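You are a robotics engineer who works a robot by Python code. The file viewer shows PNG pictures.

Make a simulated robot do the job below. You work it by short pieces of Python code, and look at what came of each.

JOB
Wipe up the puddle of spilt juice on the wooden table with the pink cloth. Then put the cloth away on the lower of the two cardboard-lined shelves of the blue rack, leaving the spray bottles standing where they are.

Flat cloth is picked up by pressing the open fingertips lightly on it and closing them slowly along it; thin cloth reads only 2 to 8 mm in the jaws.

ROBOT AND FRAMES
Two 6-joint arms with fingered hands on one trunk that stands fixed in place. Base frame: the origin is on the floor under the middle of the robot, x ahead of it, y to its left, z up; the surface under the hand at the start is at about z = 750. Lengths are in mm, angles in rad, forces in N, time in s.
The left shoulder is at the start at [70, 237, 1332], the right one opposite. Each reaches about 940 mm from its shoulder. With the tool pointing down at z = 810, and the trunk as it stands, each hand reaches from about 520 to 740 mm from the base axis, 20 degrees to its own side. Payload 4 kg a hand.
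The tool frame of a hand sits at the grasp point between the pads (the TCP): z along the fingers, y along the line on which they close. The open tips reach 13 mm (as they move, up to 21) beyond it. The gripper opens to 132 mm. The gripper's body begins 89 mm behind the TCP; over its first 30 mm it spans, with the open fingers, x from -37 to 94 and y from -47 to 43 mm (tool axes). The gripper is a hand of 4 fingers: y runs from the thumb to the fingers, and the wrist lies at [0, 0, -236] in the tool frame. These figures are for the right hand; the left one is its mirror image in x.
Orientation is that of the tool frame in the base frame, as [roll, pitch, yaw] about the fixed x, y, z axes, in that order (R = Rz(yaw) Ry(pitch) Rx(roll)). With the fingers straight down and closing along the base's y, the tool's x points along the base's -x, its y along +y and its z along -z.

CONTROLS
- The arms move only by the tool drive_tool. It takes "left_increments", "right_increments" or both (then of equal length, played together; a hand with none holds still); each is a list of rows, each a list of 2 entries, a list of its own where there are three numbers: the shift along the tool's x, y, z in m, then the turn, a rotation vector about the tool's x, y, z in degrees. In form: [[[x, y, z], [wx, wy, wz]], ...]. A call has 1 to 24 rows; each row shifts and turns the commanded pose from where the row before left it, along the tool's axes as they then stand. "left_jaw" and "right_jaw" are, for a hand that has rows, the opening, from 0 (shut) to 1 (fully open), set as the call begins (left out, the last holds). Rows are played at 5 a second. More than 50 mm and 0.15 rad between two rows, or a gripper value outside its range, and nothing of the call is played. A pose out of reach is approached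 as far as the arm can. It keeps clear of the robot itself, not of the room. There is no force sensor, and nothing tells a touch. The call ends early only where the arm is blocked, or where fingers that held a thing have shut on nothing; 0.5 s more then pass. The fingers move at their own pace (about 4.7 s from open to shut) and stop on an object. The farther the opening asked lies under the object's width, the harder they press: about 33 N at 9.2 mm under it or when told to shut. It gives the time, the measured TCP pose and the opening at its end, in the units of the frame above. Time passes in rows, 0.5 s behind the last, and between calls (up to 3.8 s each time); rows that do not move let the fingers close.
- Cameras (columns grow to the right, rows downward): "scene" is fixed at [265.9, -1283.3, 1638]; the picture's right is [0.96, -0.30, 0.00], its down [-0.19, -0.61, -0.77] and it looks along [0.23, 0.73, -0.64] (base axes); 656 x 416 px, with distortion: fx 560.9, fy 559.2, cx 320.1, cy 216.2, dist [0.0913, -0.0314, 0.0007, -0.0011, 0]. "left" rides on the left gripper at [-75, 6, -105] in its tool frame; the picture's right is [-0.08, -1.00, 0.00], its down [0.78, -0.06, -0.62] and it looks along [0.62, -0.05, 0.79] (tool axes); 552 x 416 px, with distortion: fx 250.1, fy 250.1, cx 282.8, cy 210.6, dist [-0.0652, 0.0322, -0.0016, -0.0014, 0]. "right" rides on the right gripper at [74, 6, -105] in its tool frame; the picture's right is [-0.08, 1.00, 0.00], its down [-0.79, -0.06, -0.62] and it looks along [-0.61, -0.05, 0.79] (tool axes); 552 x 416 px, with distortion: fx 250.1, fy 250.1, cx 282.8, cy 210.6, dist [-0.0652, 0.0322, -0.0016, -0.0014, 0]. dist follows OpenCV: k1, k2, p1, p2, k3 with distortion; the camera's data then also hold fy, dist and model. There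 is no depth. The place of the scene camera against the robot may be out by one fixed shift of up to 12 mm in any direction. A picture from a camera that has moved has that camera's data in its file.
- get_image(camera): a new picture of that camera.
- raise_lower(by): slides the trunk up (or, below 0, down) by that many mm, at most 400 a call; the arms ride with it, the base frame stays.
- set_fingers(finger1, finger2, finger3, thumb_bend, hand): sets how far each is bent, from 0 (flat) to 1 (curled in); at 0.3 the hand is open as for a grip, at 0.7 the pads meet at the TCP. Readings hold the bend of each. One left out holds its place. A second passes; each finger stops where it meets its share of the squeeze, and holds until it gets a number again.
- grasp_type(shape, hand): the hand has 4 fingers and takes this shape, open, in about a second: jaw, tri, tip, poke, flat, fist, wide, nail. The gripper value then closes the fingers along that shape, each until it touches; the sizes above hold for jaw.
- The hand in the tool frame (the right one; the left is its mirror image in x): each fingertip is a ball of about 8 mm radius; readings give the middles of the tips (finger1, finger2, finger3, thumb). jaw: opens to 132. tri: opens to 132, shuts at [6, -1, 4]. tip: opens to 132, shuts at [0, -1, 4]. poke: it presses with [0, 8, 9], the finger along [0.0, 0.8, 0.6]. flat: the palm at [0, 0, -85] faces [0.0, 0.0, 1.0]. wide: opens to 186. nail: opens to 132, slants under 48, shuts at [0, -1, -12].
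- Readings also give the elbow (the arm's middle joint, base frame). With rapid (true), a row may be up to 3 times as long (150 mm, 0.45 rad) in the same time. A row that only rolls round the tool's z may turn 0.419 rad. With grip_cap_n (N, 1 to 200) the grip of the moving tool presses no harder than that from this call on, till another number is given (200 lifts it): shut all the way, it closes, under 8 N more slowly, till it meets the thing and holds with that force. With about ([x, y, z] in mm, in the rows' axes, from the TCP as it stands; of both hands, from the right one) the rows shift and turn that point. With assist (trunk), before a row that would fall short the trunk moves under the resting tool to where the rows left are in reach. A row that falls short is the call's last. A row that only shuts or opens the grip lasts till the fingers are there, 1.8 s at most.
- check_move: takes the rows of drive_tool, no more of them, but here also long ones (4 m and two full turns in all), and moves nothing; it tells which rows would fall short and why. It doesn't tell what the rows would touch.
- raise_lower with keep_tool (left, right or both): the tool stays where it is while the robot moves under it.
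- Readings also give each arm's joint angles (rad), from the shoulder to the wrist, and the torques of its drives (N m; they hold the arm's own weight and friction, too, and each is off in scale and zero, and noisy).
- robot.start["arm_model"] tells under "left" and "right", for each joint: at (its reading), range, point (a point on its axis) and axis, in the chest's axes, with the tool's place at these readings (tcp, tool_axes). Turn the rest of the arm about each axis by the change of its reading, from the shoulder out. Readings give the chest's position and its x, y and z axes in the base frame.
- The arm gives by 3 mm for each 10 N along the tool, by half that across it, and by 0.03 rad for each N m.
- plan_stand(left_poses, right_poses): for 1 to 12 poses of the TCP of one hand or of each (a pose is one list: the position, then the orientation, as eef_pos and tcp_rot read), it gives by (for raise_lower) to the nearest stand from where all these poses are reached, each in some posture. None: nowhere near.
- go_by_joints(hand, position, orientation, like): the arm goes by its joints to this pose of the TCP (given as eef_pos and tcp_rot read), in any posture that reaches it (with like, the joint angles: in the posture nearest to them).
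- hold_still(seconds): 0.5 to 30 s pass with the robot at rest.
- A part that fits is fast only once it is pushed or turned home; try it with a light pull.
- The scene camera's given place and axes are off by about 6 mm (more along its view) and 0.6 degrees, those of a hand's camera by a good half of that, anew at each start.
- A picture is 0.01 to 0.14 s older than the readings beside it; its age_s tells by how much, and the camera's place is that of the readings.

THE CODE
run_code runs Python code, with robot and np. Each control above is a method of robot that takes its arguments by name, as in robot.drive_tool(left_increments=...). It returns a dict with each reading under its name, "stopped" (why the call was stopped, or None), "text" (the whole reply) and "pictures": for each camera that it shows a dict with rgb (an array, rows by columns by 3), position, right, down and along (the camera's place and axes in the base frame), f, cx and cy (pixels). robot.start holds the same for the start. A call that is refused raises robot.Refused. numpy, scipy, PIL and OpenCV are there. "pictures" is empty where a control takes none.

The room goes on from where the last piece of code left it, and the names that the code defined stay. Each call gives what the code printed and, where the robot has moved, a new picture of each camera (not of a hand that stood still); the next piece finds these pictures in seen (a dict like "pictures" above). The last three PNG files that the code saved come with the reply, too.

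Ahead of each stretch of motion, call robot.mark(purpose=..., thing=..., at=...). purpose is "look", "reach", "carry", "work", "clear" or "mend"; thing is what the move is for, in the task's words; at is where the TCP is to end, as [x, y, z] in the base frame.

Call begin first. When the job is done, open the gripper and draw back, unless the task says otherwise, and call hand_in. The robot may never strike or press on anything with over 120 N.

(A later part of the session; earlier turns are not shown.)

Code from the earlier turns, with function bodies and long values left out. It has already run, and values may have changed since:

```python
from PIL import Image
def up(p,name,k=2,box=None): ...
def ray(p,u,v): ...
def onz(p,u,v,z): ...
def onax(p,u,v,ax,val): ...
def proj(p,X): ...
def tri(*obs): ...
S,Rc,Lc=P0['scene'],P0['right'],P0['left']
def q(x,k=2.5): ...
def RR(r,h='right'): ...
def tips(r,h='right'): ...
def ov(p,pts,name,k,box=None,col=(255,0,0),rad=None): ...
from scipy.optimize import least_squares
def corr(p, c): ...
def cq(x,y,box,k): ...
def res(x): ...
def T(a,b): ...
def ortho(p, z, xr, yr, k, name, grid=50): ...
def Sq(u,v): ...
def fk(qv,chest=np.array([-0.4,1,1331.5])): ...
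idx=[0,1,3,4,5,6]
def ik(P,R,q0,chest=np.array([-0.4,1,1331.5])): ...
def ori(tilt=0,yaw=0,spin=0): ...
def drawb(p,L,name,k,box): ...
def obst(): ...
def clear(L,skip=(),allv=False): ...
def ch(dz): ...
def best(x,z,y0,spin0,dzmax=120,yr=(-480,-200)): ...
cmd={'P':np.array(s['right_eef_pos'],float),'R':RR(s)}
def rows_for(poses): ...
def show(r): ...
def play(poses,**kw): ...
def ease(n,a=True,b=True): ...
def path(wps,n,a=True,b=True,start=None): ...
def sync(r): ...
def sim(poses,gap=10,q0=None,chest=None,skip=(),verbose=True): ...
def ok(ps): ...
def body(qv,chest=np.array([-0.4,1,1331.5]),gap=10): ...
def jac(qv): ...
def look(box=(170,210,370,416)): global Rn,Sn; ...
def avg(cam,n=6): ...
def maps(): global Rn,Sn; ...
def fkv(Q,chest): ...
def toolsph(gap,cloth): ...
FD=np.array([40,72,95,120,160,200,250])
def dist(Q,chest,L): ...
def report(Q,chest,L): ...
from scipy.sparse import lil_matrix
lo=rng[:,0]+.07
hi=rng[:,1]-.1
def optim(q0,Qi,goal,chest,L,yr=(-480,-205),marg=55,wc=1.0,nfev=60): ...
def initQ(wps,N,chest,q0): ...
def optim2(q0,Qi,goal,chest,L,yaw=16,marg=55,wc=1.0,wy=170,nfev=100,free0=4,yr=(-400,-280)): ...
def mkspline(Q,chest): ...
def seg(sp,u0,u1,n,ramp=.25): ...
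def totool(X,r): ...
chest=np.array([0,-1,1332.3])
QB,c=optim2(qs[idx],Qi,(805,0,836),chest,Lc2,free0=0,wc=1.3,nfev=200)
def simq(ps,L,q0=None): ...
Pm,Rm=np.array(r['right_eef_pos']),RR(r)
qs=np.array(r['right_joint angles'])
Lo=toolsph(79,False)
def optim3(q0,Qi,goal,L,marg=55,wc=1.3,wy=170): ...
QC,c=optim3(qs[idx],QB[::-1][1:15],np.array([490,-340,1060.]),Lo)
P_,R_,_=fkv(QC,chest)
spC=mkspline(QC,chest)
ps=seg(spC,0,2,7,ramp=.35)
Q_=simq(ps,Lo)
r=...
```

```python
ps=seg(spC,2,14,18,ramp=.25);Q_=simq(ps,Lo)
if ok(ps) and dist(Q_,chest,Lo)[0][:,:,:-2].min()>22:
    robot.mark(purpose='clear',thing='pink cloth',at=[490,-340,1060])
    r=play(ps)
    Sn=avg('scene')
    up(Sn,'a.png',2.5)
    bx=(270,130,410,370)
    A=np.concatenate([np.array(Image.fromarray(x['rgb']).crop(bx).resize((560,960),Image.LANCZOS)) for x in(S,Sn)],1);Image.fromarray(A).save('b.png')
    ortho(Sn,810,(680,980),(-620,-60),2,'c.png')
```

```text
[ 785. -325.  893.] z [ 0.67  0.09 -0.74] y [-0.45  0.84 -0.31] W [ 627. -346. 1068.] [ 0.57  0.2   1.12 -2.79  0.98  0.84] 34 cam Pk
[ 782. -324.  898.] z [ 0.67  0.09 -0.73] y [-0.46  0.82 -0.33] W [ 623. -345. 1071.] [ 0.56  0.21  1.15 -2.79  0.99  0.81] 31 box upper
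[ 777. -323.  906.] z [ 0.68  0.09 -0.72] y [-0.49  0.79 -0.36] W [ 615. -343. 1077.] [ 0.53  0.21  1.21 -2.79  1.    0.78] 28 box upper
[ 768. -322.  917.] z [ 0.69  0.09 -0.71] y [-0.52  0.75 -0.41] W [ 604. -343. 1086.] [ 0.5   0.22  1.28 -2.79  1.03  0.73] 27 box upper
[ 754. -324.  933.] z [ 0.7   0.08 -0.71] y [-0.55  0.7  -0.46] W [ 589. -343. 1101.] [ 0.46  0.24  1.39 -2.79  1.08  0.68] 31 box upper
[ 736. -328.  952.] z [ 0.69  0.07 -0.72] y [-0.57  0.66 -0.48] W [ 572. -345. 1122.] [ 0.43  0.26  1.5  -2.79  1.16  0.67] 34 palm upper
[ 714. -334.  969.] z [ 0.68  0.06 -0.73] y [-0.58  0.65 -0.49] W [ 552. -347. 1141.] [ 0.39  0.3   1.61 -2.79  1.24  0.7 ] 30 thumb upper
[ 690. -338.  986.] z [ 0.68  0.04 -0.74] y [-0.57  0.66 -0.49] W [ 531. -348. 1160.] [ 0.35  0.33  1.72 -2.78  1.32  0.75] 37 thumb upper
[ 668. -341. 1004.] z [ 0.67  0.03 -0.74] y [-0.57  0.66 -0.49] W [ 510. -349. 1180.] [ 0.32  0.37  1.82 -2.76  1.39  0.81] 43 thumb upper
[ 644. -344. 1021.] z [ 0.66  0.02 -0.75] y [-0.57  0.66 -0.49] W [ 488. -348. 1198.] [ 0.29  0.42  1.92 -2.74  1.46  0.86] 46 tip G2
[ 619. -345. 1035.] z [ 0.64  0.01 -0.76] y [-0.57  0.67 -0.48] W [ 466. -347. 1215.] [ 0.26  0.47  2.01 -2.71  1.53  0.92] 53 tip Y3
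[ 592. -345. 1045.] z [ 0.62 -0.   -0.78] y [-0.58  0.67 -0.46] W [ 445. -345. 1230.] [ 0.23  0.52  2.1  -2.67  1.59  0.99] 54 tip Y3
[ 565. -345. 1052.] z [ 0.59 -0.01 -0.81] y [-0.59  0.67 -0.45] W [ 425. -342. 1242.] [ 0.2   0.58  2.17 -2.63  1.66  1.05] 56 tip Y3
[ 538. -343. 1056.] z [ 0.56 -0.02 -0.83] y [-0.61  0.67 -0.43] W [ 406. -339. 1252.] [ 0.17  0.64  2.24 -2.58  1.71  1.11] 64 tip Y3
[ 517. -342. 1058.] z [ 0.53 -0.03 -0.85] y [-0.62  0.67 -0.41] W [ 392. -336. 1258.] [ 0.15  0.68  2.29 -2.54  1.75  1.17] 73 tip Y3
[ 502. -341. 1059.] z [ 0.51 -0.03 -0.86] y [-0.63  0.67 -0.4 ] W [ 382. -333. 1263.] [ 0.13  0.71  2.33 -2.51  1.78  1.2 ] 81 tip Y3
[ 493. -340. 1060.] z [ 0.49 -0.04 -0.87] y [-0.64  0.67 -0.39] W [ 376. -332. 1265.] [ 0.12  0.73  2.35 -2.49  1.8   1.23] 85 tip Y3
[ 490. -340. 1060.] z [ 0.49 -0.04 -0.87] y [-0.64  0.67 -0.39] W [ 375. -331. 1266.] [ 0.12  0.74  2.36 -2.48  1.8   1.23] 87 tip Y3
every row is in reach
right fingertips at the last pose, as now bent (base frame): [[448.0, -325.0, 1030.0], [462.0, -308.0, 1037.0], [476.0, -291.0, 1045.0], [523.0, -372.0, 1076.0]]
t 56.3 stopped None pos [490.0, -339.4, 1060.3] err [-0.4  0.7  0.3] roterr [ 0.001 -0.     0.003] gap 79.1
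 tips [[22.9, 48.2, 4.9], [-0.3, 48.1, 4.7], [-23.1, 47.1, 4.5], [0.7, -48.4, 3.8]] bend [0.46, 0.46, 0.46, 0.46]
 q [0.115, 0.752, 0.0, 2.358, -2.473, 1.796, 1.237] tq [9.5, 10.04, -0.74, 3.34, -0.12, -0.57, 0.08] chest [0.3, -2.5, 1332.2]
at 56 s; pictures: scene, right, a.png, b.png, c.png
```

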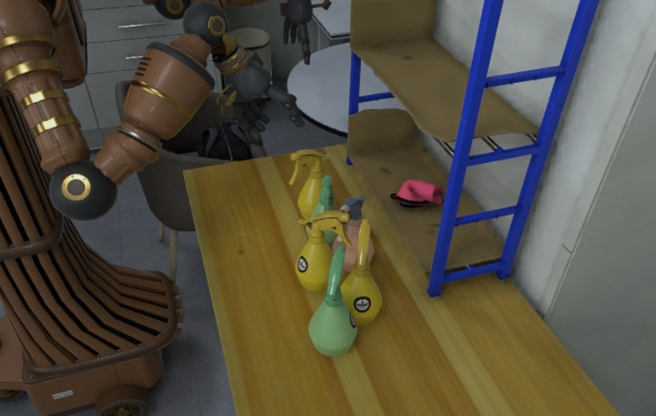

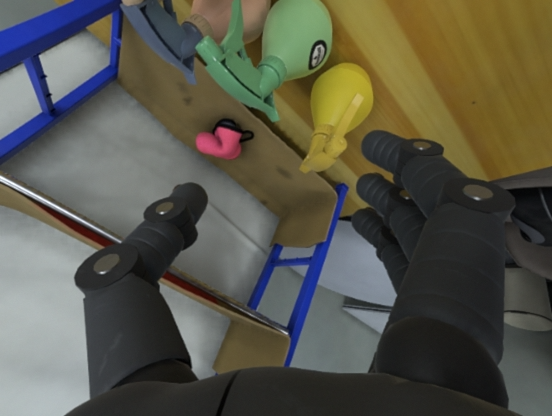

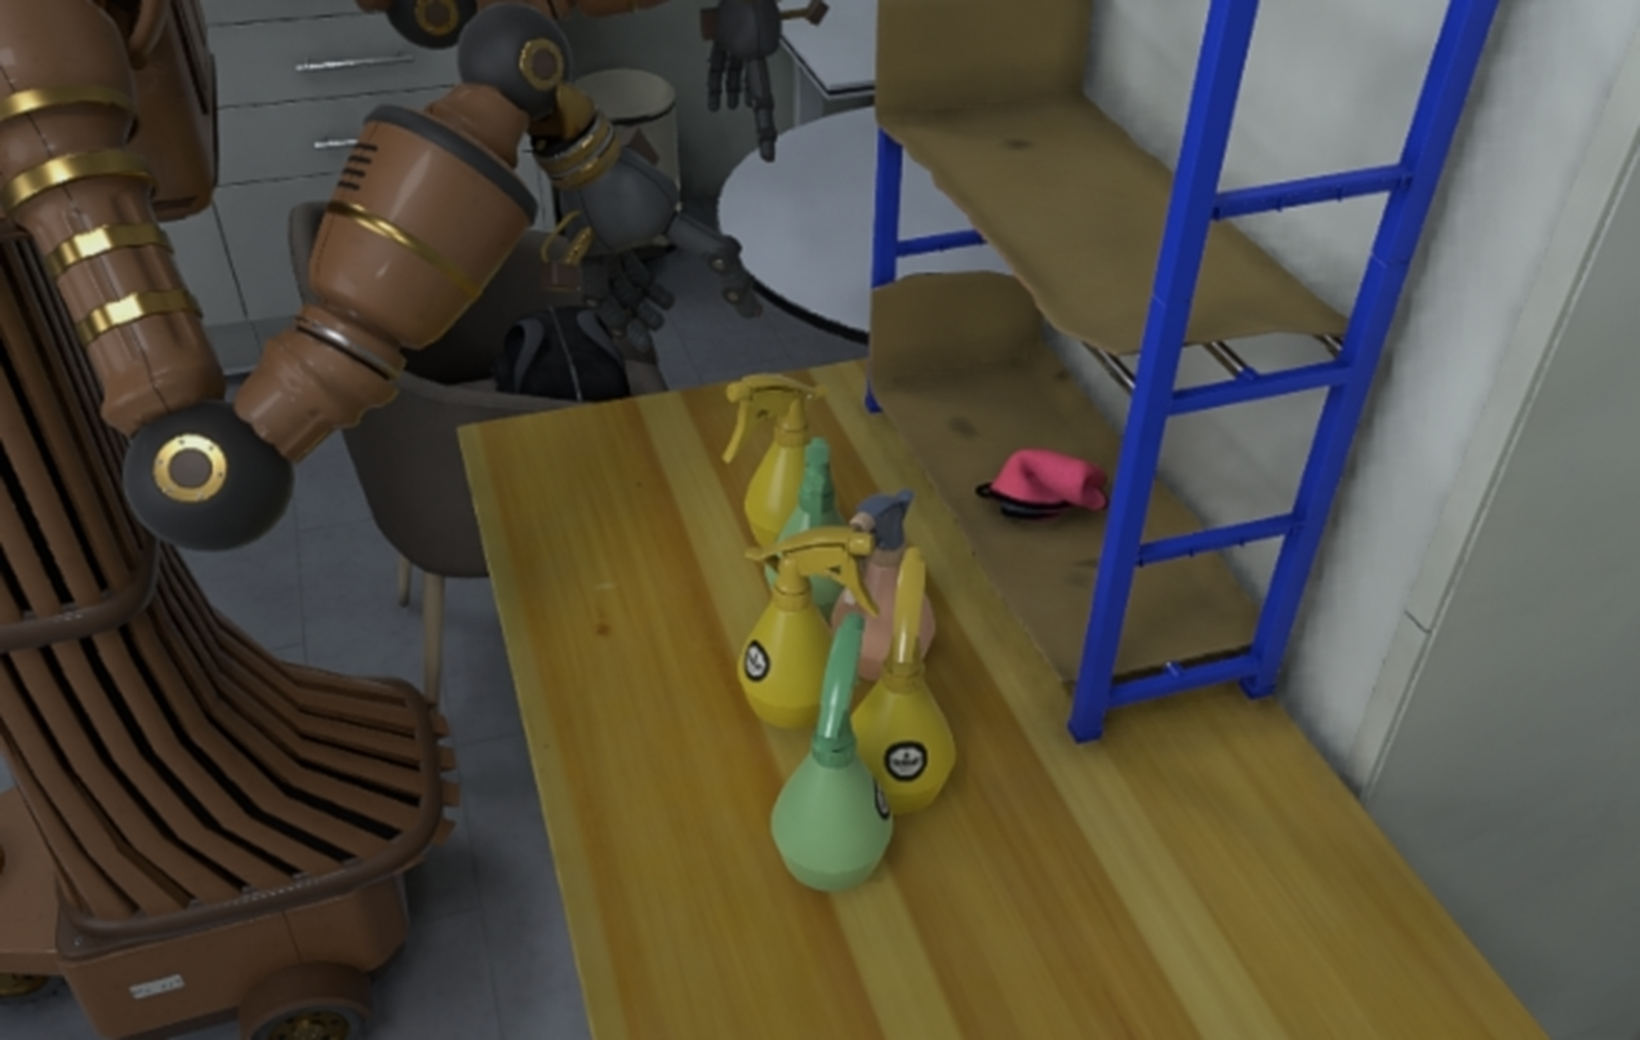

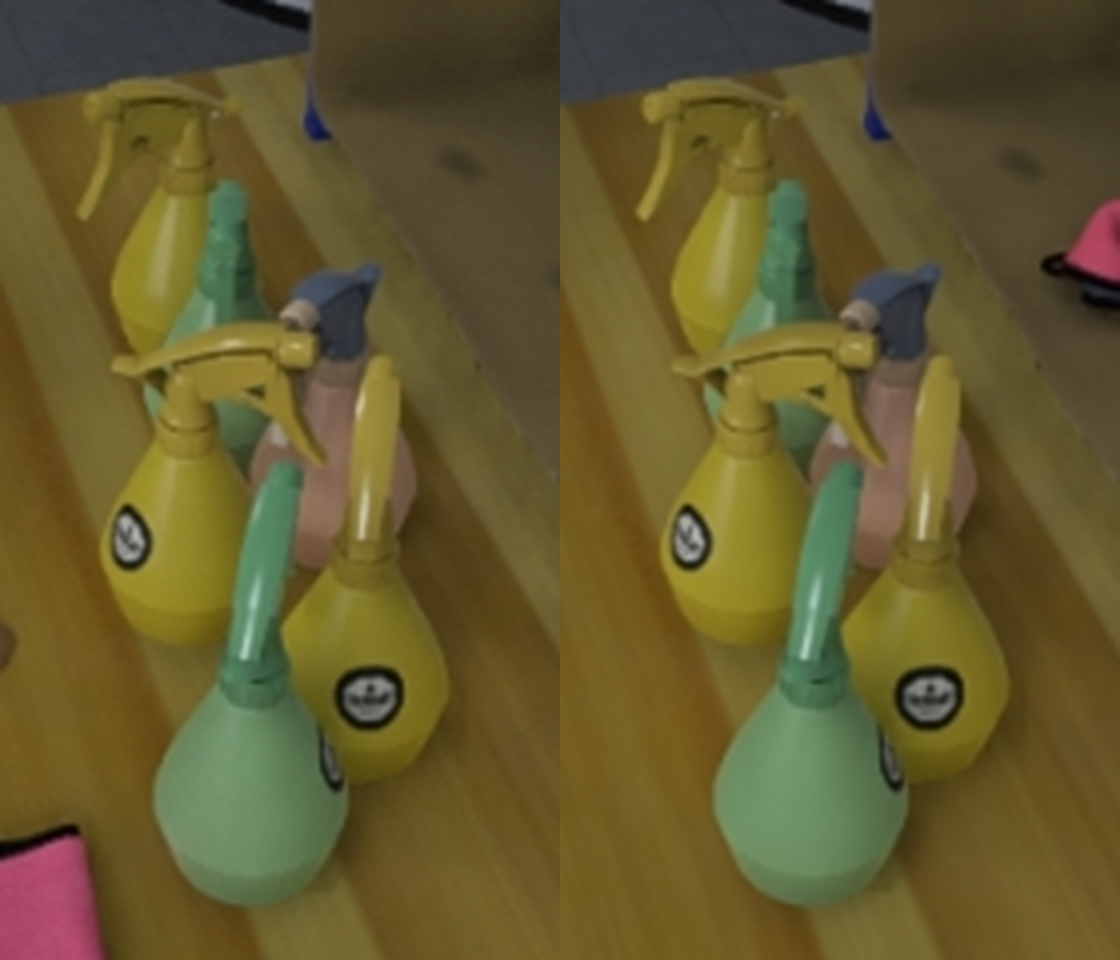

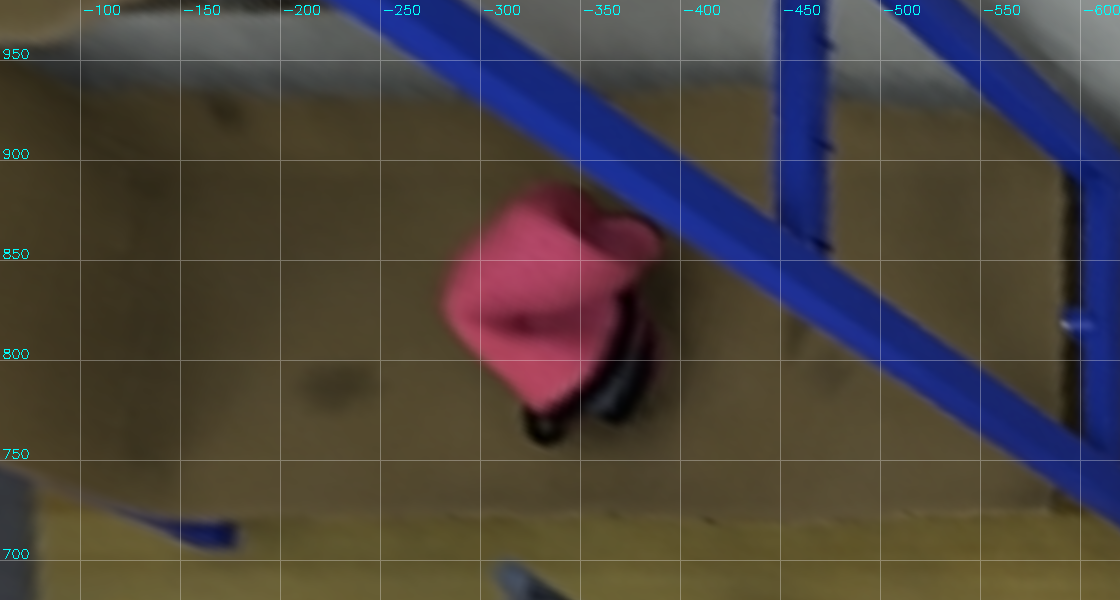

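Request:
hand_in()

```text
Handed in.
```

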